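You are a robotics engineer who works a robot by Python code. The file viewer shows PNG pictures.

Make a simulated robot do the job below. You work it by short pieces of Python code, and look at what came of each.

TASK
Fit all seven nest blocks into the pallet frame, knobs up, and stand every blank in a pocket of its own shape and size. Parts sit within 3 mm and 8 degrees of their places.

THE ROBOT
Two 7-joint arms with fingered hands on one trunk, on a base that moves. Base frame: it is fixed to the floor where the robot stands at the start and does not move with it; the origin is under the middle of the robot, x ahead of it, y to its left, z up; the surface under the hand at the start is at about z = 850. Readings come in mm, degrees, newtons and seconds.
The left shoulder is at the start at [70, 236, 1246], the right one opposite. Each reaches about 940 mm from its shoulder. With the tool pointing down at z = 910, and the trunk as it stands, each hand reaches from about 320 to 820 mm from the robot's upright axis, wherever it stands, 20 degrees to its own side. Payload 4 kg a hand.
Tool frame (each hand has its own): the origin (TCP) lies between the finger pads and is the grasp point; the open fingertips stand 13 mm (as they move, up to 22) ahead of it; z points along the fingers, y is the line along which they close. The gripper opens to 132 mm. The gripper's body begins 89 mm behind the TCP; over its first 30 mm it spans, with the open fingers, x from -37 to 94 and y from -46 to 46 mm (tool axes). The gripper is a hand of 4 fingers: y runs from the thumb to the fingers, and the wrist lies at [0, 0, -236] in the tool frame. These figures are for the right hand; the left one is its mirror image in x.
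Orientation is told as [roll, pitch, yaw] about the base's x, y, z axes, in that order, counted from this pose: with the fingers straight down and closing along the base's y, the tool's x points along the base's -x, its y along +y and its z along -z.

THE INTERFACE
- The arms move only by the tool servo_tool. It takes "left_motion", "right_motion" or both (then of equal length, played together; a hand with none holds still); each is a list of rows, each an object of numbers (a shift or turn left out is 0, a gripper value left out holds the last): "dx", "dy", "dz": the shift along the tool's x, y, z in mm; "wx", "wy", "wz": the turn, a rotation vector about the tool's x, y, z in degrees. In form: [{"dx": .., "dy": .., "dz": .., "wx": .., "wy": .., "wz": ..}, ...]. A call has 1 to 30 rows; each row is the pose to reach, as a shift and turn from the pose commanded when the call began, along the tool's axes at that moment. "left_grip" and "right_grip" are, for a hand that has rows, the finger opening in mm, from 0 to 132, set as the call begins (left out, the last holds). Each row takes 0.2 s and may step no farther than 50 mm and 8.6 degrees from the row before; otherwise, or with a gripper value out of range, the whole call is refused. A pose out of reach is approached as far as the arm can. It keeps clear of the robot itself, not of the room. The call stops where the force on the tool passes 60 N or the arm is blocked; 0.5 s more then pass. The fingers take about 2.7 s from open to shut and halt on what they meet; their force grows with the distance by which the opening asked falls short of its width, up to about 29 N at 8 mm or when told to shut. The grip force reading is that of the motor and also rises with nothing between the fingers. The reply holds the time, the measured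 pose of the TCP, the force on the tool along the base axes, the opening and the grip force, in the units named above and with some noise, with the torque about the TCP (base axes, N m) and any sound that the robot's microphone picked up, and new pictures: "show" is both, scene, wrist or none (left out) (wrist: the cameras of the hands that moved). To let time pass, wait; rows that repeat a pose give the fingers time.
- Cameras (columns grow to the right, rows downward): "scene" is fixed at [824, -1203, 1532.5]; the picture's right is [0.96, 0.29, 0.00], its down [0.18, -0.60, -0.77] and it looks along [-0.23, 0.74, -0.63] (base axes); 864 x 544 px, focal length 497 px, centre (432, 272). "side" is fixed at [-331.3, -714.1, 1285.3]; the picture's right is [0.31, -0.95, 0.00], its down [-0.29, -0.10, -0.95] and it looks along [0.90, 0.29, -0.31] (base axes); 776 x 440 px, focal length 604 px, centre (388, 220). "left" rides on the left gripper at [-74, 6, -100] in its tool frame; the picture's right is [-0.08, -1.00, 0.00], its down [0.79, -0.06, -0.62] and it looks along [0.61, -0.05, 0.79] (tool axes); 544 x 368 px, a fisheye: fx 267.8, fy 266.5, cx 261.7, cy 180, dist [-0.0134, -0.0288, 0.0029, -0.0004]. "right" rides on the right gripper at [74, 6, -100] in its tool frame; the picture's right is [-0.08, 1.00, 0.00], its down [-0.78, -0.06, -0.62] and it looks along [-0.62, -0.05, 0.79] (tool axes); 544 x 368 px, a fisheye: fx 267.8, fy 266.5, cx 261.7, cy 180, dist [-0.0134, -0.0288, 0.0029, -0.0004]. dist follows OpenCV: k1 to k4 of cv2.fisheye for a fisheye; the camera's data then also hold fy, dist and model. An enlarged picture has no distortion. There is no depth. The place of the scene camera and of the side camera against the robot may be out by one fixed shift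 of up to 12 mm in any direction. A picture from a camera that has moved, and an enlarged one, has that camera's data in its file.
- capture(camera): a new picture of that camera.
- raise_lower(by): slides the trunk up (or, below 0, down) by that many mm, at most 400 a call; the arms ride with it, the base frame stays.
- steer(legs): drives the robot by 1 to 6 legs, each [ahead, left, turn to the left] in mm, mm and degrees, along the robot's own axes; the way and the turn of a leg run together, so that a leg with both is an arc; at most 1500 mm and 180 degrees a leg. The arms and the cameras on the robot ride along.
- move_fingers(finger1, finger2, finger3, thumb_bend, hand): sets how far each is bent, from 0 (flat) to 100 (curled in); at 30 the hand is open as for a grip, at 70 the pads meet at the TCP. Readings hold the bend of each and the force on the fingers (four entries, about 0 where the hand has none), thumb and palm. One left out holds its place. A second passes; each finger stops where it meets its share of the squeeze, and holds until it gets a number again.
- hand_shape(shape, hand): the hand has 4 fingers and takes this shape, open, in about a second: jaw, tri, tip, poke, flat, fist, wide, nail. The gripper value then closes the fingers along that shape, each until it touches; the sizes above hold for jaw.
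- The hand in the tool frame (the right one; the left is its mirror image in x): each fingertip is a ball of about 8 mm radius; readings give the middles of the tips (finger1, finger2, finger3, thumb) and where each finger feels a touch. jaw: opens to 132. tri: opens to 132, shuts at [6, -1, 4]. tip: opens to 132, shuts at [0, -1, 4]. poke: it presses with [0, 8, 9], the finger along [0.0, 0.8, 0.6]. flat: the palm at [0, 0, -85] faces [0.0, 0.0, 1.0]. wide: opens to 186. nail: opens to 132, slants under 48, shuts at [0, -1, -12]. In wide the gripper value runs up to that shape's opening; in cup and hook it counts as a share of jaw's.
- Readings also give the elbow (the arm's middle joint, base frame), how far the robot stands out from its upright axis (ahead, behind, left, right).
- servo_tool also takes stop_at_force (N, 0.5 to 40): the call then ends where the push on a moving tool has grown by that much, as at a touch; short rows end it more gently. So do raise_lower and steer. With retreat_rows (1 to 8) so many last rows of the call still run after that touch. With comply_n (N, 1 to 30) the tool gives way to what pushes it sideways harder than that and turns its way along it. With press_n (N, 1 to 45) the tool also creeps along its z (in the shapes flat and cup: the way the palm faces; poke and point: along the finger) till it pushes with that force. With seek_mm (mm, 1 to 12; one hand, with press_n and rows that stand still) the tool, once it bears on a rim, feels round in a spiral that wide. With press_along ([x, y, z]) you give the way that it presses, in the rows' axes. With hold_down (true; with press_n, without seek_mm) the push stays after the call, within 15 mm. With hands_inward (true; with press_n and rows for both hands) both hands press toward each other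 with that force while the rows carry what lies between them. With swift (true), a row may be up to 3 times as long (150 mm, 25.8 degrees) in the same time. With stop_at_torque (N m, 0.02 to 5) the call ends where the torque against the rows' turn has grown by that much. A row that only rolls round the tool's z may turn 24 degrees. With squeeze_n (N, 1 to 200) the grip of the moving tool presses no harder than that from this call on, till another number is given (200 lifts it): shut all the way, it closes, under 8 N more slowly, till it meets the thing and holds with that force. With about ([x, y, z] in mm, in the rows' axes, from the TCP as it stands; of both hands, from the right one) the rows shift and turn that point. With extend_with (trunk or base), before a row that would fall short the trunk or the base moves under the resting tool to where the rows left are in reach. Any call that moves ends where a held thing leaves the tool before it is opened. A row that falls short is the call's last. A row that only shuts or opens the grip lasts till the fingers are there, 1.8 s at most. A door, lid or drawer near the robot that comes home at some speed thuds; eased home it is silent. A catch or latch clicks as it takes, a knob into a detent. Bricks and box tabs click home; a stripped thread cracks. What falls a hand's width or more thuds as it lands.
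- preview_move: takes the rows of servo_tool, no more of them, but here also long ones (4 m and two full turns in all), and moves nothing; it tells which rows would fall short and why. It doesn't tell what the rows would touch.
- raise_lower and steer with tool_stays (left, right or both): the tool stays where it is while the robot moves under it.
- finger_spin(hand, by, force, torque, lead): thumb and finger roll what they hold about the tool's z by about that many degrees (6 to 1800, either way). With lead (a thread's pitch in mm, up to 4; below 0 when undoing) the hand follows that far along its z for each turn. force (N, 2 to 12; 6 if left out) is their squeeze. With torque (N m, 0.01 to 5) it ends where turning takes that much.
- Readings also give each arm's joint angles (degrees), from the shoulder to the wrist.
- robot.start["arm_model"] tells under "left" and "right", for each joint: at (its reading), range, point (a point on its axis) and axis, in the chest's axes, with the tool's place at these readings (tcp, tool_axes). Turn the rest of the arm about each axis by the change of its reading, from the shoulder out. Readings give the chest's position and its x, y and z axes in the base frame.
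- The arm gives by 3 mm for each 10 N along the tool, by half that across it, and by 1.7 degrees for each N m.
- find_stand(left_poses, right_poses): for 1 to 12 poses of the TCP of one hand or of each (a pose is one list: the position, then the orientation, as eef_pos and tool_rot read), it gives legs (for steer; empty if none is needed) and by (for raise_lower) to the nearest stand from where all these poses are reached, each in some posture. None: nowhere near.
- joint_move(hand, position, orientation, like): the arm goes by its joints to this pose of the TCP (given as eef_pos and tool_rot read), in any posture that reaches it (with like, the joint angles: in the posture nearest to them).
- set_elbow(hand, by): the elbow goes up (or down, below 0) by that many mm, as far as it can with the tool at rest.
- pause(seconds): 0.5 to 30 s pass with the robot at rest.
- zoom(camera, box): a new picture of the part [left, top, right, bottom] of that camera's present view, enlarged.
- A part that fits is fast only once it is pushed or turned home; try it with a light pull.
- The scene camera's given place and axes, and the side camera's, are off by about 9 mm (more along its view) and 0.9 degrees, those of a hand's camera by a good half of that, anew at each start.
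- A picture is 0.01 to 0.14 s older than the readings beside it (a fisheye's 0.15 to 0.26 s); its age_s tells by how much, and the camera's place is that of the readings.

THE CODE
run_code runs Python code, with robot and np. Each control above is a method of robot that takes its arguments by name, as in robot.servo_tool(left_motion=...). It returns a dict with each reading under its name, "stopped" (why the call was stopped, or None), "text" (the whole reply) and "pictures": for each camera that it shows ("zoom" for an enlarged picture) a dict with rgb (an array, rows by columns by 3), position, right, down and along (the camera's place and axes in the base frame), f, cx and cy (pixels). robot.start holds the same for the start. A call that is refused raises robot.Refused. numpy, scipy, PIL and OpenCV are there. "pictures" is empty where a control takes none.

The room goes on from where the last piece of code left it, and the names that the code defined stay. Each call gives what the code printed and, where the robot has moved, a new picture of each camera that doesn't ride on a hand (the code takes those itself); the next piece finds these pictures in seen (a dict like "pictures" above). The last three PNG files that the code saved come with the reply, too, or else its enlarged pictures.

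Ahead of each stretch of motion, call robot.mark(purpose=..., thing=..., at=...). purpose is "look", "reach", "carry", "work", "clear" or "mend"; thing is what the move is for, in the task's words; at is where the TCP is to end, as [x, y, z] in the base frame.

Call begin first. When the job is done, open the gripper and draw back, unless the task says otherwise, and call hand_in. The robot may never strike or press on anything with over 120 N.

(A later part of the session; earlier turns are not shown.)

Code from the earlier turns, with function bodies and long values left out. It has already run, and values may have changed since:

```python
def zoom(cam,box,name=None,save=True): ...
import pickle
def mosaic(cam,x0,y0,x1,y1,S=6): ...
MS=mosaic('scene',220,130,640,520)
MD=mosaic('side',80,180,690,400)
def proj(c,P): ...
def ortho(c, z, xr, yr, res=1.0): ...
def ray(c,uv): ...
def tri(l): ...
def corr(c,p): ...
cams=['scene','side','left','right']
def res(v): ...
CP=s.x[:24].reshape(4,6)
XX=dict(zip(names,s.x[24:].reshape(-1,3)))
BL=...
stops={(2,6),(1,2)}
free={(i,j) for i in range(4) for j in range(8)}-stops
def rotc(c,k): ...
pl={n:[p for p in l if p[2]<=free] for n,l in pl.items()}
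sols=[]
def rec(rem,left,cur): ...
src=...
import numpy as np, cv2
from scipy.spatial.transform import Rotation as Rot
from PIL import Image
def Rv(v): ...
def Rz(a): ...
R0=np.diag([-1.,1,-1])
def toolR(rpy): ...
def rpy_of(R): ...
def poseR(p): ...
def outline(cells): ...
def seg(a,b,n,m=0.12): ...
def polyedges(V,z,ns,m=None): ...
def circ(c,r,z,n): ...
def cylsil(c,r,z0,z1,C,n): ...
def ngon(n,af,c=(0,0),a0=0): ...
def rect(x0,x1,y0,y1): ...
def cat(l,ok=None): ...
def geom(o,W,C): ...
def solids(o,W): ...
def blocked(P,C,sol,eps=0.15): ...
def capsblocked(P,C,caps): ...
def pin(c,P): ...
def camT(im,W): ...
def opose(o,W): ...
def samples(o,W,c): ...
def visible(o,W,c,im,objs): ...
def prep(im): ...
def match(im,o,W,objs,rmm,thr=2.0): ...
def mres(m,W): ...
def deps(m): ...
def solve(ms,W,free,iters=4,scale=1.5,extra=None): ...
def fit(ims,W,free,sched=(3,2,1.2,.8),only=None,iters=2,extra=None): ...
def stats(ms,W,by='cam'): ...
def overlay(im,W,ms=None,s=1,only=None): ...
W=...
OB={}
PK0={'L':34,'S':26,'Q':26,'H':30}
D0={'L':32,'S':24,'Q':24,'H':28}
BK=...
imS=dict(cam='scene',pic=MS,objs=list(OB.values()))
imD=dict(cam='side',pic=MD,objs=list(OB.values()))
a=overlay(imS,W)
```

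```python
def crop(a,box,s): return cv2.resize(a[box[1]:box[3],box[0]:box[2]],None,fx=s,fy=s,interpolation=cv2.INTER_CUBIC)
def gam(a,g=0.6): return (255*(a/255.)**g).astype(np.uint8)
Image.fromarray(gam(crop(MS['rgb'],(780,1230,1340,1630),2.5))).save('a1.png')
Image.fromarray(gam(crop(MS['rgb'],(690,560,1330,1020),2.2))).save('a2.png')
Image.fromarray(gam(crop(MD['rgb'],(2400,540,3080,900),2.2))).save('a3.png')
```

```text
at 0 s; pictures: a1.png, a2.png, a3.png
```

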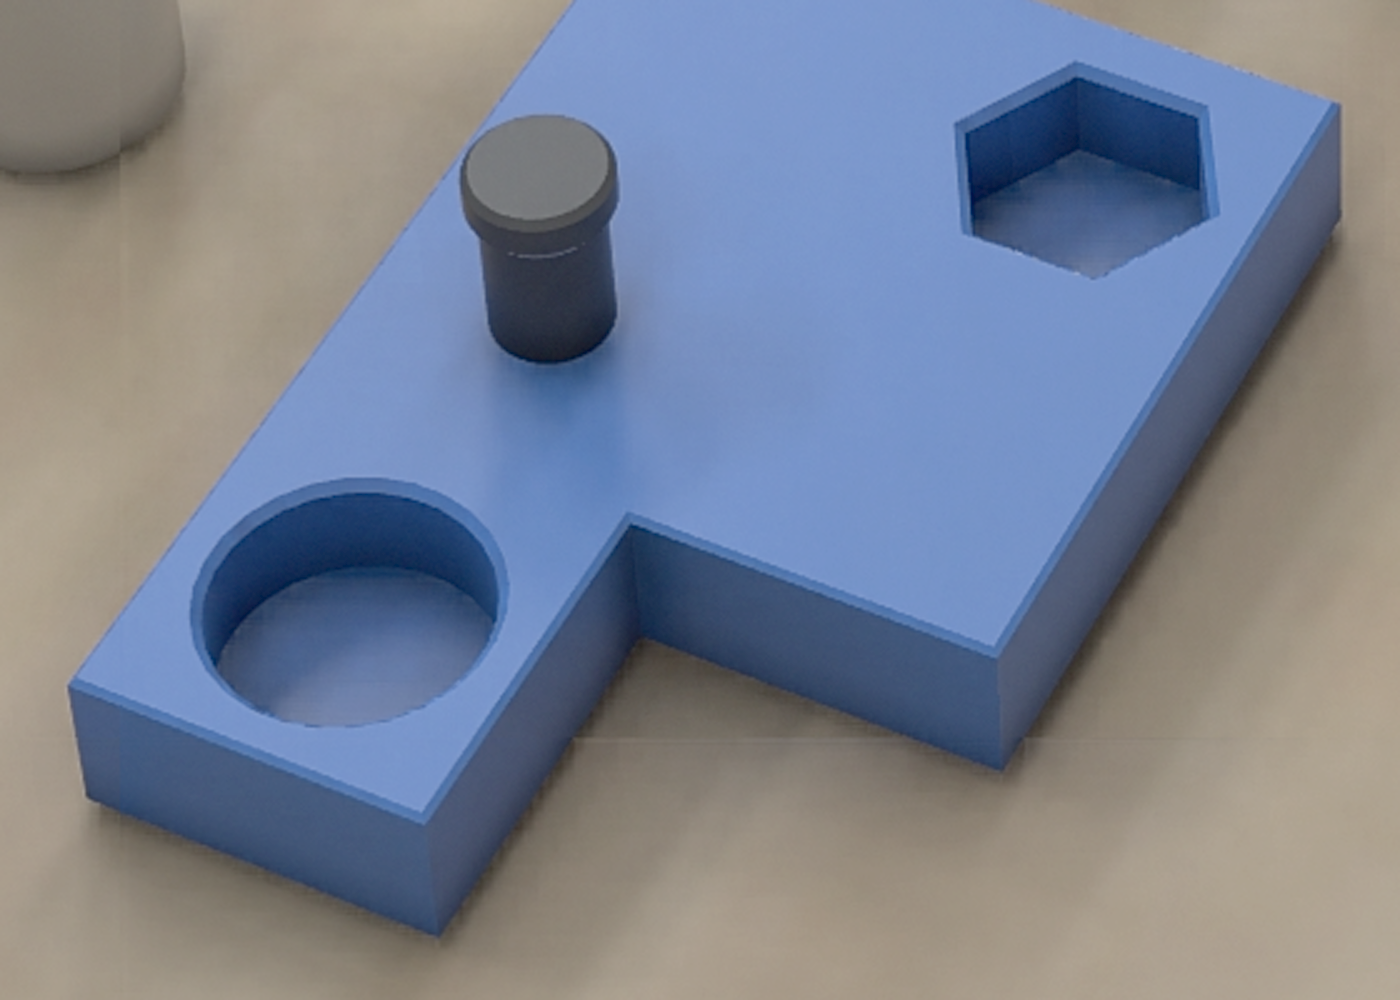

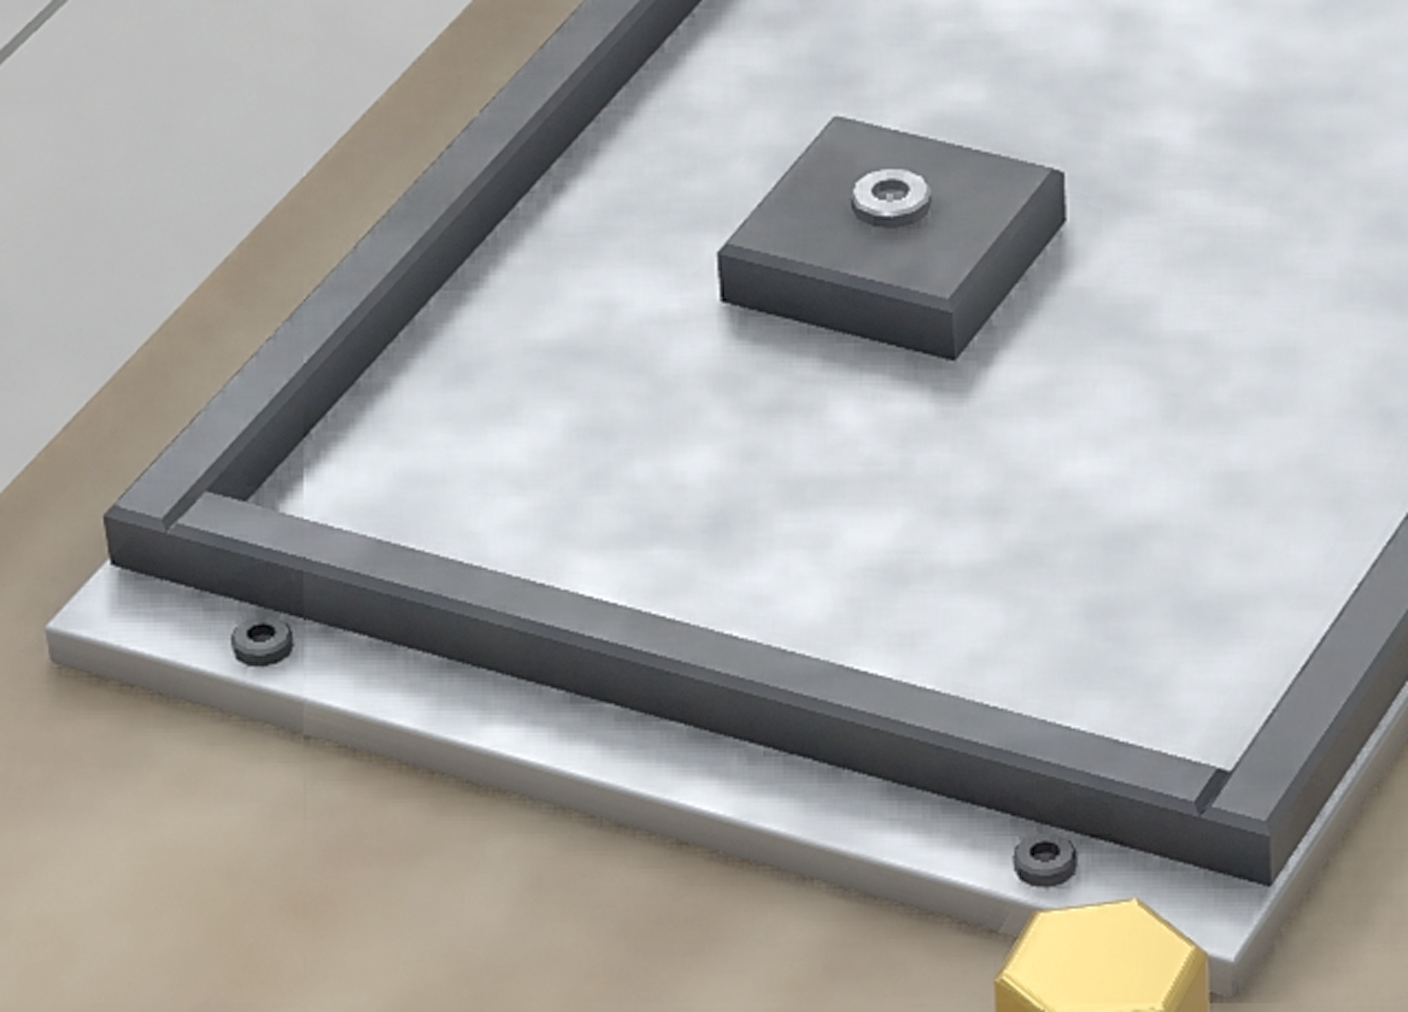

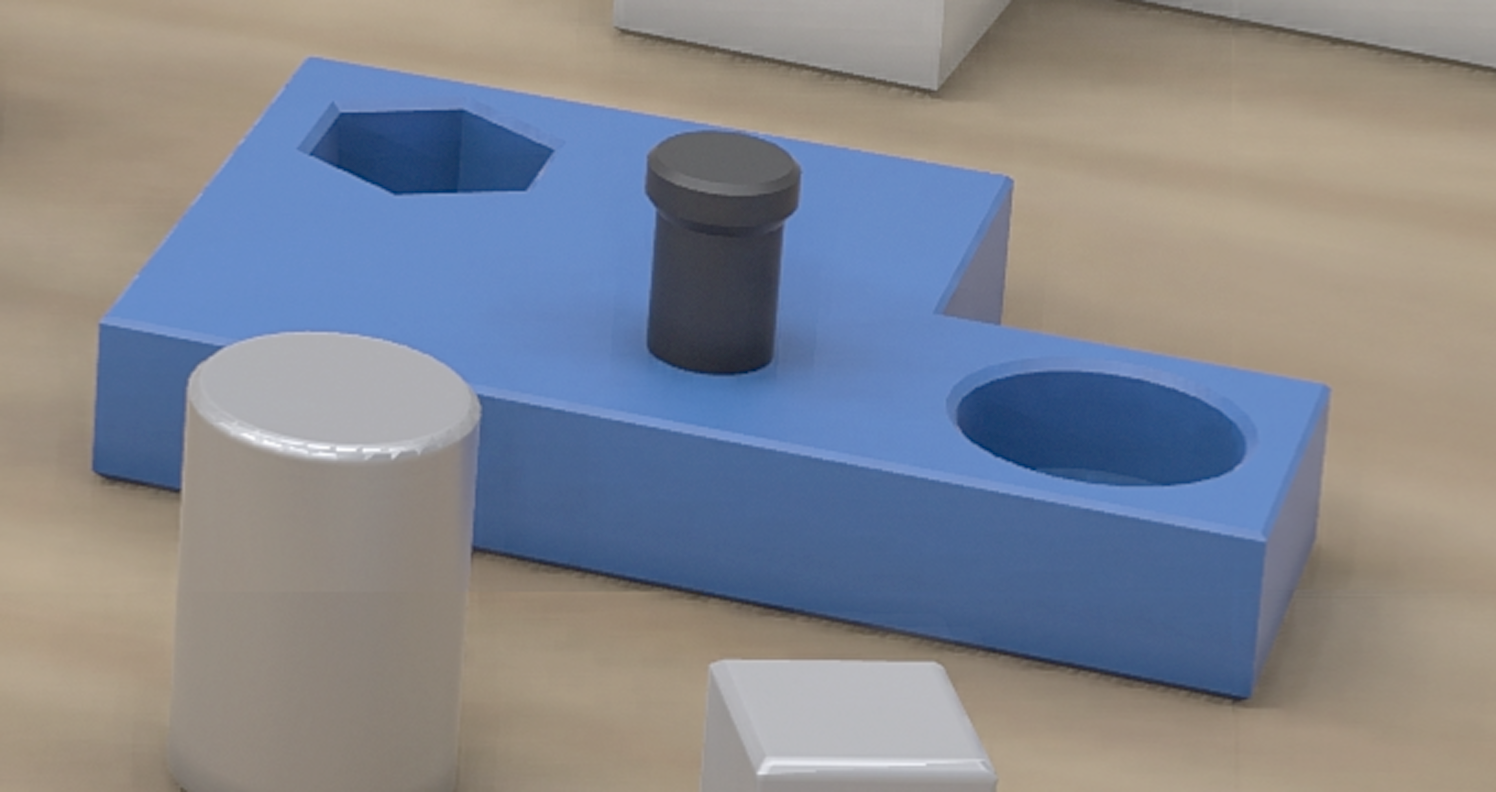

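```python
src2=r'''
def cham(A,B,C,up=1):
    """A: samples on the top face's edge, B: on the side face's edge; normal is right of the tangent"""
    (pa,t,_),(pb,_,_)=cat(A),cat(B);nn=np.c_[t[:,1],-t[:,0],t[:,2]]
    v=C-pa;fc=(v*(nn+[0,0,1])).sum(1)>0.05*np.linalg.norm(v,axis=1)
    oa=(v[:,2]>0)|fc;ob=fc|((v*nn).sum(1)>0);n=len(pa)
    return np.vstack([pa,pb]),np.vstack([t,t]),np.r_[oa,ob],np.r_[np.arange(n)+n,np.arange(n)]
def single(l,C=None):
    P,T,ok=cat(l)
    if C is not None: ok=((C-P)*np.c_[T[:,1],-T[:,0],T[:,2]]).sum(1)>0
    return P,T,ok,np.full(len(P),-1)
def join(l):
    o=0;pr=[]
    for a in l: pr.append(np.where(a[3]>=0,a[3]+o,-1));o+=len(a[0])
    return np.vstack([a[0] for a in l]),np.vstack([a[1] for a in l]),np.concatenate([a[2] for a in l]),np.concatenate(pr)
def rev(l): return [(a,-b) for a,b in l]
_geom0=globals().get('_geom0',geom)
def geom4(o,W,C):
    k=o['kind']
    if k=='block':
        Pp,g,H=W['blk'];rs,rh,hh,kt=W['knob'];ct,cb,cp,ck,pd=W['chm']
        L,inn=o['out'];V=L*Pp+inn*g
        ns=[int(round(np.abs(L[(i+1)%len(L)]-L[i]).sum()*6)) for i in range(len(L))]
        l=[cham(polyedges(V+inn*ct,H,ns),polyedges(V,H-ct,ns),C),single(polyedges(V,cb,ns),C),single([seg([*v,0],[*v,H],3,.25) for v in V])]
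        for c,t in o['pk'].items():
            d=W['pk_'+o['name']+t];cc=np.array(c)*Pp+d[1:3]
            if t in'LS': f=lambda e,z:rev([circ(cc,d[0]/2+e,z,20)])
            elif t=='Q': f=lambda e,z:rev(polyedges(ngon(4,d[0]+2*e,cc,np.pi/4+np.radians(d[3])),z,5))
            else: f=lambda e,z:rev(polyedges(ngon(6,d[0]+2*e,cc,np.radians(d[3])),z,4))
            l.append(cham(f(cp,H),f(0,H-cp),C))
        kc=W['kn_'+o['name']]
        l.append(single(cylsil(kc,rs,H+2,H+kt-hh-1,C,4)+cylsil(kc,rh,H+kt-hh+1,H+kt-1,C,2)))
        l.append(cham([circ(kc,rh-ck,H+kt,16)],[circ(kc,rh,H+kt-ck,16)],C))
        l.append(single([circ(kc,rs,H,14)],C))
        return join(l)
    if k=='frame':
        ix,iy,w,zf,zt,ss,zs=W['frm'];Pp=W['blk'][0];ci,co,cs=W['fch'];ns=[20,40,20,40]
        r=lambda e:rect(-ix/2-e,ix/2+e,-iy/2-e,iy/2+e)
        l=[cham(rev(polyedges(r(ci),zt,ns,.04)),rev(polyedges(r(0),zt-ci,ns,.04)),C),cham(polyedges(r(w-co),zt,ns,.08),polyedges(r(w),zt-co,ns,.08),C),
           single(rev(polyedges(r(0),zf,ns)),C),single(polyedges(r(w),zf,ns),C)]
        for cx,cy in((.5,2.5),(-.5,-1.5)):
            r=lambda e:rect(cx*Pp-ss/2+e,cx*Pp+ss/2-e,cy*Pp-ss/2+e,cy*Pp+ss/2-e)
            l+=[cham(polyedges(r(cs),zs,7),polyedges(r(0),zs-cs,7),C),single(polyedges(r(0),zf,7),C),single([seg([*v,zf],[*v,zs-cs],2,.3) for v in r(0)])]
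        return join(l)
    P,T,ok=_geom0(o,W,C);return P,T,ok,np.full(len(P),-1)
def geom(o,W,C):
    P,T,ok,pr=geom4(o,W,C);o['pair']=pr;return P,T,ok
_solids0=globals().get('_solids0',solids)
def solids(o,W):
    l=_solids0(o,W)
    if o['kind']=='block': return [(V,a+(1 if a==0 else 0),b-(1.25 if a==0 else .5)) for V,a,b in l]
    if o['kind']=='frame': return [(V,a,b-2) for V,a,b in l]
    return l
def match(im,o,W,objs,rmm,thr=2.0):
    c=camT(im,W);P,T,ok,uv,z=visible(o,W,c,im,objs)
    i=np.where(ok)[0]
    if len(i)<3:return None
    t=pin(c,P[i]+T[i]*.5)[0]-uv[i];tl=np.linalg.norm(t,axis=1);t/=tl[:,None];n=np.c_[-t[:,1],t[:,0]]
    sc=c[2]/z[i];Rp=np.maximum(rmm*sc,2.0)
    pr_=o.get('pair',np.full(len(P),-1))[i];hp=(pr_>=0)&ok[pr_];dl=np.where(hp,((uv[pr_]-uv[i])*n).sum(1),0)
    K=int(min(np.max(Rp)+np.abs(dl).max(),90))+3
    s=np.arange(-K,K+.01,.5);g=prep(im);pr=np.zeros((len(i),len(s),3),np.float32)
    for u in(-2,-1,0,1,2):
        Q=(uv[i][:,None]+n[:,None]*s[None,:,None]+t[:,None]*u*1.2).astype(np.float32)
        pr+=cv2.remap(g,Q[...,0],Q[...,1],cv2.INTER_LINEAR,borderMode=cv2.BORDER_REPLICATE)/5
    G=np.zeros(pr.shape[:2]);G[:,2:-2]=np.linalg.norm(pr[:,4:]-pr[:,:-4],axis=2)/2
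    pk=np.zeros_like(G,bool);pk[:,1:-1]=(G[:,1:-1]>=G[:,2:])&(G[:,1:-1]>G[:,:-2])
    ar=np.arange(len(i));sep=np.abs(dl)>2.5
    G2=np.take_along_axis(G,np.clip(np.arange(len(s))[None]+np.round(dl*2).astype(int)[:,None],0,len(s)-1),1)*sep[:,None]
    S=np.where(np.abs(s)[None]<=Rp[:,None],(np.sqrt(G)+np.sqrt(G2))**2*np.exp(-.5*(s[None]/(Rp[:,None]*.7))**2),0)
    j0=S.argmax(1)
    S=np.where(pk&(np.abs(s[None]-s[j0][:,None])<=1.01),G,0);j=S.argmax(1)
    good=(S[ar,j]>thr)&(tl/sc>0.12)&(G[ar,j]>.5*G2[ar,j]);j=np.clip(j,1,len(s)-2)
    a,b,d=G[ar,j-1],G[ar,j],G[ar,j+1];off=s[j]+.5*.5*(a-d)/np.minimum(a-2*b+d,-1e-6)
    if good.sum()<3:return None
    wt=np.clip(b/8,.3,1)/np.hypot(0.12*sc,0.5)*np.where(hp&~sep,.7,1)
    return dict(im=im,o=o,i=i[good],q=(uv[i]+n*off[:,None])[good],n=n[good],w=wt[good]*im.get('w',1),sc=sc[good],nvis=len(i))
_deps0=globals().get('_deps0',deps)
def deps(m):
    d=_deps0(m)
    if m['o']['kind']=='block':d|={'chm'}
    if m['o']['kind']=='frame':d|={'fch'}
    return d
'''
open('vis2.py','w').write(src2); exec(src2)
W['chm']=np.array([.8,1.0,1.2,1.,12]);W['fch']=np.array([2.,2,2]);W['frm']=np.array([185,369,12,5.5,17.5,44,17.5]);W['blk']=np.array([46,.4,20.]);W['p_h2'][5]=12;W['p_h1'][5]=-10
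def fr(keys,sg): return {k:(W[k].copy(),np.array(sg,float)) for k in keys}
allp=['p_'+n for n in OB]
free={**fr(allp,[5,5,0,0,0,20]),**fr(['cam_side'],[3,3,3,.3,.3,.3]),**fr(['cam_scene'],[.5,.5,.5,.1,.1,.1]),**fr(['z0'],[2]),
      **fr(['blk'],[0,.5,1]),**fr(['knob'],[1,1,0,2]),**fr(['frm'],[2,2,2,2,2,2,2]),**fr(['d_'+n for n in BK],[2,2])}
import time;t0=time.time()
ms,sd=fit([imS,imD],W,free,(2.5,2,1.5,1))
print(time.time()-t0,stats(ms,W))
free.update({**fr(['chm'],[.3,.5,.3,.3,0]),**fr(['fch'],[.5,.5,.5]),**fr(['rho'],[.5,.3]),**fr([k for k in W if k.startswith('kn_')],[1,1]),
  **{k:(W[k].copy(),np.array([2,1,1,0 if k[-1] in 'LS' else 3])) for k in W if k.startswith('pk_')}})
ms,sd=fit([imS,imD],W,free,(1.2,.8,.6))
print(time.time()-t0,stats(ms,W))
for k in W:print(k,W[k])
print(stats(ms,W,'obj'))
```

```text
11.980356216430664 {'scene': '2105/3106 med 0.15', 'side': '2026/2742 med 0.11'}
27.020280361175537 {'scene': '2543/3105 med 0.06', 'side': '2213/2743 med 0.04'}
z0 [851.73]
blk [46.    0.31 21.71]
knob [ 7.32  8.9   6.   24.95]
rho [2.28 0.08]
tipr [8. 9.]
frm [184.59 368.64  12.09   7.86  19.65  45.21  19.63]
p_gray [528.37  10.28   0.     0.     0.    -9.65]
kn_gray [0.03 0.22]
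pk_grayL [32.6   0.03  0.25  0.  ]
pk_grayQ [24.61 -0.02  0.21  0.05]
p_red [701.64   1.5    0.     0.     0.    55.34]
kn_red [ 0.17 -0.03]
pk_redS [24.37  0.27  0.04  0.  ]
p_green [847.28 125.51   0.     0.     0.     0.2 ]
kn_green [0.06 0.18]
pk_greenH [27.71  0.12  0.22 -0.09]
pk_greenS [24.39  0.03  0.22  0.  ]
p_orange [874.91 -90.19   0.     0.     0.   -18.62]
kn_orange [0.07 0.14]
pk_orangeQ [24.66  0.    0.16 -0.14]
pk_orangeL [32.63  0.12  0.18  0.  ]
p_yellow [ 805.62 -388.62    0.      0.      0.    -11.45]
kn_yellow [ 0.07 -0.02]
pk_yellowL [32.74  0.12  0.01  0.  ]
pk_yellowQ [24.71 -0.03 -0.02 -0.13]
p_blue [ 574.37 -671.64    0.      0.      0.     -8.31]
kn_blue [ 0.06 -0.03]
pk_blueL [32.83  0.05 -0.05  0.  ]
pk_blueH [27.75  0.06 -0.01  0.03]
p_white [ 776.11 -729.74    0.      0.      0.    -12.66]
kn_white [ 0.04 -0.06]
pk_whiteS [24.77  0.02 -0.06  0.  ]
pk_whiteH [27.75 -0.02  0.   -0.05]
p_c1 [581.62 144.14   0.     0.     0.     0.01]
d_c1 [23.75 48.05]
p_c2 [886.9   -7.22   0.     0.     0.    -2.3 ]
d_c2 [23.74 48.08]
p_c3 [ 676.21 -218.15    0.      0.      0.     -0.01]
d_c3 [23.74 48.  ]
p_c4 [ 844.05 -233.54    0.      0.      0.      2.72]
d_c4 [31.64 48.09]
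p_c5 [ 493.88 -635.76    0.      0.      0.      0.81]
d_c5 [31.81 47.86]
p_c6 [ 795.48 -554.68    0.      0.      0.     -1.06]
d_c6 [31.68 48.02]
p_c7 [ 663.31 -551.84    0.      0.      0.     -0.98]
d_c7 [31.66 47.98]
p_q1 [ 740.52 -112.7     0.      0.      0.    -36.12]
d_q1 [23.92 48.09]
p_q2 [ 432.28 -695.6     0.      0.      0.     16.62]
d_q2 [23.87 47.92]
p_q3 [ 654.59 -458.97    0.      0.      0.     14.37]
d_q3 [24.08 47.93]
p_h1 [ 403.02 -811.83    0.      0.      0.     -9.15]
d_h1 [28.64 46.91]
p_h2 [ 762.5  -865.13    0.      0.      0.     15.3 ]
d_h2 [26.81 47.49]
p_h3 [ 588.24 -535.76    0.      0.      0.     27.63]
d_h3 [26.79 47.49]
p_frame [ 512.28 -262.81    0.      0.      0.     -6.65]
cam_scene [ 0.67  4.62  6.72  0.39 -0.36  0.51]
cam_side [3.08 5.75 3.29 0.41 0.44 0.27]
cam_left [-0.11  0.6  -2.96  0.08 -0.04  0.21]
cam_right [-0.02 -1.68 -0.94 -0.25  0.46 -0.06]
chm [ 0.75  0.88  1.2   0.98 12.  ]
fch [1.47 1.47 1.47]
{'gray': '397/474 med 0.06', 'red': '263/342 med 0.05', 'green': '370/490 med 0.06', 'orange': '417/534 med 0.06', 'yellow': '413/521 med 0.04', 'blue': '482/543 med 0.06', 'white': '450/560 med 0.05', 'c1': '74/88 med 0.10', 'c2': '63/73 med 0.05', 'c3': '72/88 med 0.08', 'c4': '71/88 med 0.08', 'c5': '74/88 med 0.12', 'c6': '70/83 med 0.09', 'c7': '69/83 med 0.11', 'q1': '65/72 med 0.09', 'q2': '61/72 med 0.12', 'q3': '57/72 med 0.10', 'h1': '55/92 med 0.12', 'h2': '88/92 med 0.07', 'h3': '89/92 med 0.06', 'frame': '1056/1301 med 0.03'}
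at 0 s; pictures: none, as the robot has not moved
```

```python
def zoom_at(cam,P,rad,base=None,maxz=6):
    """enlarged picture round world point P, radius rad mm"""
    b=base or robot.capture(camera=cam)['pictures'][cam]
    e=W['cam_'+cam];R=np.c_[b['right'],b['down'],b['along']];c=dict(b);c['position']=b['position']+R@e[:3];R=R@Rv(e[3:]);c['right'],c['down'],c['along']=R.T
    u=proj(c,P);H,Wd=b['rgb'].shape[:2]
    if not(0<u[0]<Wd and 0<u[1]<H):return None
    d=np.linalg.norm(P-c['position']);h=max(rad/d*b['f'],H/maxz/2);w=h*(Wd/H if cam in('scene','side') else 1)
    h=min(h,H/2);w=min(w,Wd/2)
    x=np.clip(u[0],w,Wd-w);y=np.clip(u[1],h,H-h)
    return robot.zoom(camera=cam,box=[float(x-w),float(y-h),float(x+w),float(y+h)])['pictures']['zoom']
st=robot.start
TIP0=np.array([[23,74,5],[0,74,5],[-23,74,5],[0,-75.6,4.]])
def tipobj(h,pos,R,tips,which=(0,1,2,3)):
    return dict(name='tips'+h,kind='tips',tips=[(pos+R@tips[k],R@np.array([0,.15*np.sign(tips[k][1]),1]),int(k==3)) for k in which])
HP={h:(np.array(st[h+'_eef_pos']),toolR(st[h+'_tool_rot'])) for h in('left','right')}
TP={'right':TIP0,'left':TIP0*[-1,1,1]}
imT=[]
for cam in('scene','side'):
    for h in('left','right'):
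        pos,R=HP[h]
        for grp in((0,1,2),(3,)):
            pic=zoom_at(cam,pos+R@TP[h][list(grp)].mean(0),30)
            imT.append(dict(cam=cam,pic=pic,objs=[tipobj(h,pos,R,TP[h],grp)]))
def tile(ims_,s=1,cols=4,size=(430,270)):
    l=[cv2.resize(a,size,interpolation=cv2.INTER_AREA) for a in ims_]
    while len(l)%cols:l.append(np.zeros_like(l[0]))
    return np.vstack([np.hstack(l[i:i+cols]) for i in range(0,len(l),cols)])
Image.fromarray(tile([gam(overlay(i,W)) for i in imT],cols=3,size=(640,380))).save('a1.png')
imH=[]
for h in('left','right'):
    pos,R=HP[h]
    for grp in((0,1,2),(3,)):
        pic=zoom_at(h,pos+R@TP[h][list(grp)].mean(0),40)
        imH.append(dict(cam=h,pic=pic,objs=[tipobj(h,pos,R,TP[h],grp)]))
Image.fromarray(tile([gam(overlay(i,W)) for i in imH],cols=2,size=(544,544))).save('a2.png')
```

```text
at 0 s; pictures: a1.png, a2.png
```

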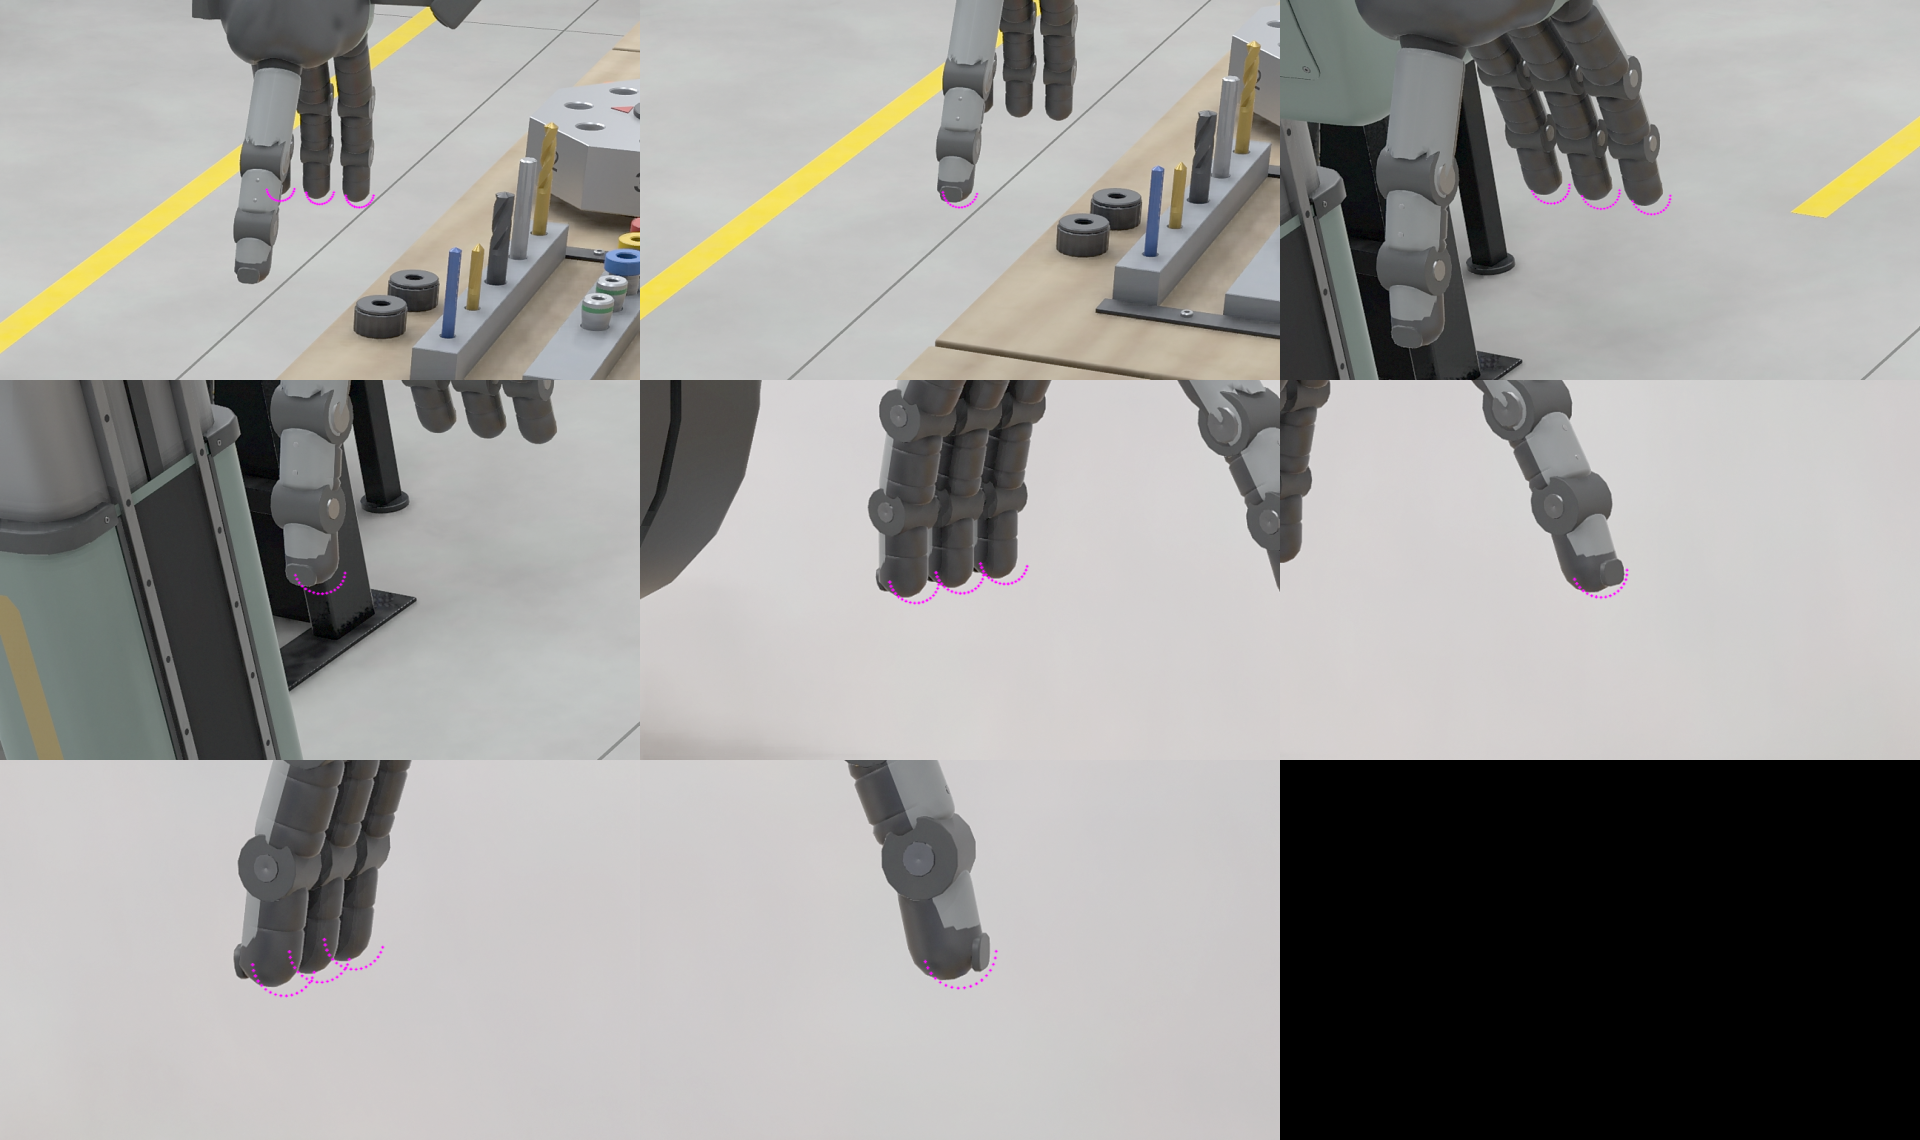

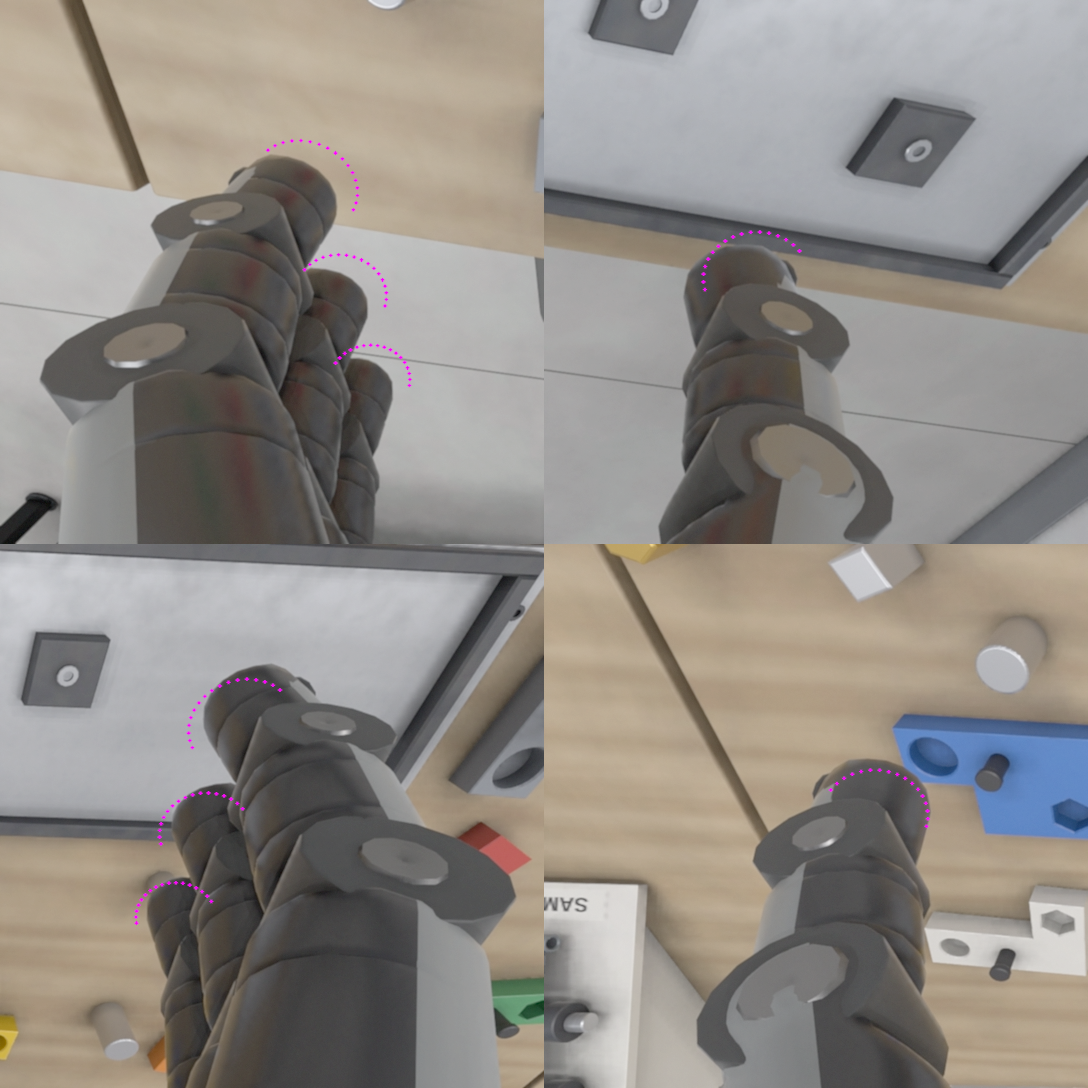

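```python
W['g']=np.zeros(6)
for i in imT: i['base']='g'
ms,sd=fit(imT,W,{'g':(np.zeros(6),np.array([8,8,8,0,0,.5])),'tipr':(W['tipr'].copy(),np.array([.3,.3]))},(6,4,3,2,1.5,1))
print(W['g'],W['tipr'],stats(ms,W),sd)
def apply_g(g):
    c0=np.array([550.,-260,870]);Q=Rv(g[3:])
    for n,o in OB.items():
        p=W[o['pose']];q=c0+Q@(np.r_[p[:2],870]-c0)+g[:3];p[:2]=q[:2];p[5]+=g[5]
    W['z0']+=g[2]
    for cam,im in(('scene',imS),('side',imD)):
        C,R=camT(im,W)[:2];C=c0+Q@(C-c0)+g[:3];R=Q@R;p=im['pic'];Rn=np.c_[p['right'],p['down'],p['along']]
        W['cam_'+cam]=np.r_[np.linalg.solve(Rn,C-p['position']),Rot.from_matrix(np.linalg.solve(Rn,R)).as_rotvec(degrees=True)]
apply_g(W['g'].copy());W['g'][:]=0
for i in imT: i.pop('base')
# h1 yaw
best=[]
for a in range(0,60,10):
    W['p_h1'][5]=a;W['d_h1']=W['d_h2'].copy()
    ms,sd=fit([imS,imD],W,fr(['p_h1'],[3,3,0,0,0,10]),(2,1.2,.8),only=['h1'])
    best.append((sum(np.sum(np.abs(mres(m,W))/m['sc']<.3) for m in ms),W['p_h1'].copy()))
W['p_h1']=max(best,key=lambda b:b[0])[1];print([(b[0],b[1][5]) for b in best])
def handcaps(pos,R,tips,pad=3):
    caps=[]
    for k,t in enumerate(tips):
        t=np.array(t,float);s=1 if k<3 else -1
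        b=np.array([t[0]*.9,30*s,-90]);m=(t+b)/2+[0,s*10,4]
        caps+=[(pos+R@t,pos+R@m,10+pad),(pos+R@m,pos+R@b,14+pad)]
    return caps
imW=[]
for h,pts in(('left',[[520,20,865],[530,-150,865],[480,-350,865],[581,144,880],[660,20,870]]),('right',[[480,-400,865],[470,-200,865],[575,-650,865],[420,-750,870],[640,-510,870],[800,-420,870],[780,-700,870]])):
    for P in pts:
        pic=zoom_at(h,np.array(P,float),85)
        if pic is not None: imW.append(dict(cam=h,pic=pic,objs=list(OB.values()),caps=handcaps(*HP[h],TP[h])))
print(len(imW))
for h in('left','right'):
    ms,sd=fit([i for i in imH if i['cam']==h],W,{'cam_'+h:(W['cam_'+h].copy(),np.array([5,5,2,0,0,0]))},(6,4,3,2,1.5))
    print(h,W['cam_'+h],stats(ms,W))
    W['a_'+h]=np.zeros(6)
    for i in imW:
        if i['cam']==h:i['adj']='a_'+h;i['pivot']=HP[h][0]
    ms,sd=fit([i for i in imW if i['cam']==h],W,{'a_'+h:(np.zeros(6),np.array([5,5,5,1,1,1]))},(9,7,5,4,3,2,1.2))
    print(W['a_'+h],stats(ms,W))
Image.fromarray(tile([gam(overlay(i,W)) for i in imW+imH],cols=4,size=(480,480))).save('a2.png')
```

```text
[ 3.52 -1.74 -2.4   0.    0.    0.15] [7.82 9.31] {'scene': '113/136 med 0.12', 'side': '104/136 med 0.12'} {'g': array([0.06, 0.06, 0.1 , 0.  , 0.  , 0.01]), 'tipr': array([0.07, 0.09])}
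[(np.int64(87), np.float64(2.549721840843676)), (np.int64(87), np.float64(2.591925746693729)), (np.int64(30), np.float64(24.08028588659309)), (np.int64(33), np.float64(34.86959988220666)), (np.int64(38), np.float64(42.127097908627135)), (np.int64(38), np.float64(43.920005952560174))]
11
left [ 3.39 -2.24 -2.52  0.08 -0.04  0.21] {'left': '56/68 med 0.08'}
[ 0.28  0.19 -0.18 -0.13  0.    0.03] {'left': '659/958 med 0.14'}
right [-1.16 -0.07  1.67 -0.25  0.46 -0.06] {'right': '57/68 med 0.13'}
[-0.11  0.04 -0.38 -0.14 -0.01  0.03] {'right': '1083/1565 med 0.13'}
at 0 s; pictures: a2.png
```

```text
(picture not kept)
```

```python
for k in W:
    if k.startswith('kn_'):W[k][:]=0
    if k.startswith('pk_'):W[k][1:]=0
free={**fr(allp,[5,5,0,0,0,5]),**fr(['cam_side','cam_scene'],[5,5,5,.5,.5,.5]),**fr(['cam_left','cam_right'],[3,3,3,.4,.4,.4]),**fr(['z0'],[2]),
      **fr(['blk'],[0.1,.5,1]),**fr(['knob'],[1,1,0,2]),**fr(['frm'],[2,2,2,2,2,2,2]),**fr(['d_'+n for n in BK],[1,1]),
      **fr(['chm'],[.3,.5,.3,.3,0]),**fr(['fch'],[.5,.5,.5]),**fr(['rho'],[.5,.3]),**fr([k for k in W if k.startswith('pk_')],[1,0,0,0]),**fr(['tipr'],[.3,.3]),
      'a_left':(np.zeros(6),np.array([.2,.2,.2,.03,.03,.03])),'a_right':(np.zeros(6),np.array([.2,.2,.2,.03,.03,.03]))}
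for i in imT+imH:i['w']=.4
ms,sd=fit([imS,imD]+imT+imH+imW,W,free,(1.2,.8,.6))
print(stats(ms,W))
for k in W:
    if not k.startswith('kn_'):print(k,W[k])
pickle.dump(W,open('W0.pkl','wb'))
AM=st['arm_model']
def fk(h,q,full=False):
    m=AM[h];R=np.eye(3);t=np.zeros(3);pts=[];axs=[]
    for k in range(7):
        a=np.array(m['axis'][k]);a=a/np.linalg.norm(a);p=np.array(m['point'][k])
        pts.append(R@p+t);axs.append(R@a)
        th=np.radians(q[k]-m['at'][k]);K=np.array([[0,-a[2],a[1]],[a[2],0,-a[0]],[-a[1],a[0],0]]);Q=np.eye(3)+np.sin(th)*K+(1-np.cos(th))*K@K
        t=t+R@(p-Q@p);R=R@Q
    o=(R@np.array(m['tcp'])+t,R@np.array(m['tool_axes']).T)
    return o+(np.array(pts),np.array(axs)) if full else o
for h in('left','right'):
    p,R,pts,axs=fk(h,[0,0,0,0,0,0,0],True);print(h,p,R,pts,axs,sep='\n')
```

```text
{'scene': '2644/3233 med 0.06', 'side': '2317/2876 med 0.05', 'left': '738/1026 med 0.10', 'right': '1186/1629 med 0.10'}
z0 [849.3]
blk [46.    0.33 21.77]
knob [ 7.31  8.9   6.   24.94]
rho [2.86 0.1 ]
tipr [7.89 9.35]
frm [184.73 368.71  11.94   7.91  19.69  45.13  19.67]
p_gray [531.1    8.51   0.     0.     0.    -9.45]
pk_grayL [32.7  0.   0.   0. ]
pk_grayQ [24.66  0.    0.    0.  ]
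p_red [704.38   0.11   0.     0.     0.    55.56]
pk_redS [24.38  0.    0.    0.  ]
p_green [849.54 124.49   0.     0.     0.     0.34]
pk_greenH [27.69  0.    0.    0.  ]
pk_greenS [24.37  0.    0.    0.  ]
p_orange [877.83 -91.12   0.     0.     0.   -18.46]
pk_orangeQ [24.63  0.    0.    0.  ]
pk_orangeL [32.61  0.    0.    0.  ]
p_yellow [ 809.41 -389.73    0.      0.      0.    -11.3 ]
pk_yellowL [32.63  0.    0.    0.  ]
pk_yellowQ [24.66  0.    0.    0.  ]
p_blue [ 579.13 -673.29    0.      0.      0.     -8.15]
pk_blueL [32.8  0.   0.   0. ]
pk_blueH [27.7  0.   0.   0. ]
p_white [ 780.91 -730.87    0.      0.      0.    -12.5 ]
pk_whiteS [24.74  0.    0.    0.  ]
pk_whiteH [27.76  0.    0.    0.  ]
p_c1 [583.92 142.27   0.     0.     0.     0.15]
d_c1 [23.72 48.33]
p_c2 [889.5   -8.18   0.     0.     0.    -2.16]
d_c2 [23.75 48.33]
p_c3 [ 679.52 -219.61    0.      0.      0.      0.13]
d_c3 [23.74 48.3 ]
p_c4 [ 847.36 -234.54    0.      0.      0.      2.87]
d_c4 [31.66 48.37]
p_c5 [ 498.54 -637.64    0.      0.      0.      0.9 ]
d_c5 [31.78 48.2 ]
p_c6 [ 799.74 -555.73    0.      0.      0.     -0.91]
d_c6 [31.7 48.3]
p_c7 [ 667.67 -553.23    0.      0.      0.     -0.86]
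d_c7 [31.62 48.27]
p_q1 [ 743.51 -114.04    0.      0.      0.    -36.05]
d_q1 [23.93 48.38]
p_q2 [ 437.22 -697.6     0.      0.      0.     16.88]
d_q2 [23.84 48.19]
p_q3 [ 658.67 -460.35    0.      0.      0.     14.82]
d_q3 [24.02 48.1 ]
p_h1 [ 407.64 -813.61    0.      0.      0.      2.34]
d_h1 [26.92 47.88]
p_h2 [ 767.7  -866.2     0.      0.      0.     15.45]
d_h2 [26.84 47.8 ]
p_h3 [ 592.56 -537.36    0.      0.      0.     27.58]
d_h3 [26.86 47.8 ]
p_frame [ 515.79 -264.72    0.      0.      0.     -6.49]
cam_scene [ 6.54  8.46  6.53  0.4  -0.5   0.41]
cam_side [8.5  6.89 7.28 0.41 0.29 0.21]
cam_left [ 3.11 -2.3  -2.59  0.09  0.09  0.24]
cam_right [-0.79 -0.16  1.95 -0.25  0.36 -0.19]
chm [ 0.76  1.11  1.19  0.97 12.  ]
fch [1.45 1.45 1.42]
g [0. 0. 0. 0. 0. 0.]
a_left [ 0.03  0.01 -0.01 -0.    0.   -0.  ]
a_right [-0.07 -0.02 -0.1  -0.   -0.    0.  ]
left
[  69.25  236.   -942.33]
[[ 0.  1.  0.]
 [ 1. -0. -0.]
 [-0.  0. -1.]]
[[  66.2   164.4     0.2 ]
 [  66.22  237.6     0.06]
 [  66.53  237.42 -104.09]
 [  98.64  237.02 -347.2 ]
 [  68.2   236.53 -627.5 ]
 [  68.42  236.31 -705.93]
 [  68.6   236.31 -760.93]]
[[ 0. -1.  0.]
 [ 1.  0.  0.]
 [-0.  0.  1.]
 [-0. -1.  0.]
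 [ 1.  0.  0.]
 [ 0. -1.  0.]
 [-0.  0.  1.]]
right
[  69.12 -234.92 -941.43]
[[ 0.  1.  0.]
 [ 1. -0. -0.]
 [-0.  0. -1.]]
[[  66.2  -160.2     0.8 ]
 [  66.2  -233.4     0.9 ]
 [  66.45 -233.54 -103.3 ]
 [  98.65 -233.91 -346.34]
 [  68.12 -234.4  -626.61]
 [  68.35 -234.55 -705.02]
 [  68.5  -234.54 -760.02]]
[[ 0. -1.  0.]
 [-1.  0. -0.]
 [ 0. -0. -1.]
 [-0. -1.  0.]
 [-1.  0. -0.]
 [-0. -1.  0.]
 [ 0. -0. -1.]]
at 0 s; pictures: none, as the robot has not moved
```

```python
p=zoom('side',[0,240,388,440],'u1',False);Image.fromarray(gam(cv2.resize(p['rgb'],None,fx=1.6,fy=1.6),.5)).save('u1.png')
p=zoom('scene',[180,100,420,380],'u2',False);Image.fromarray(gam(cv2.resize(p['rgb'],None,fx=1.6,fy=1.6),.6)).save('u2.png')
p=zoom('left',[160,110,340,330],'u3',False);Image.fromarray(gam(cv2.resize(p['rgb'],None,fx=1.8,fy=1.8),.6)).save('u3.png')
```

```text
at 0 s; pictures: u1.png, u2.png, u3.png
```

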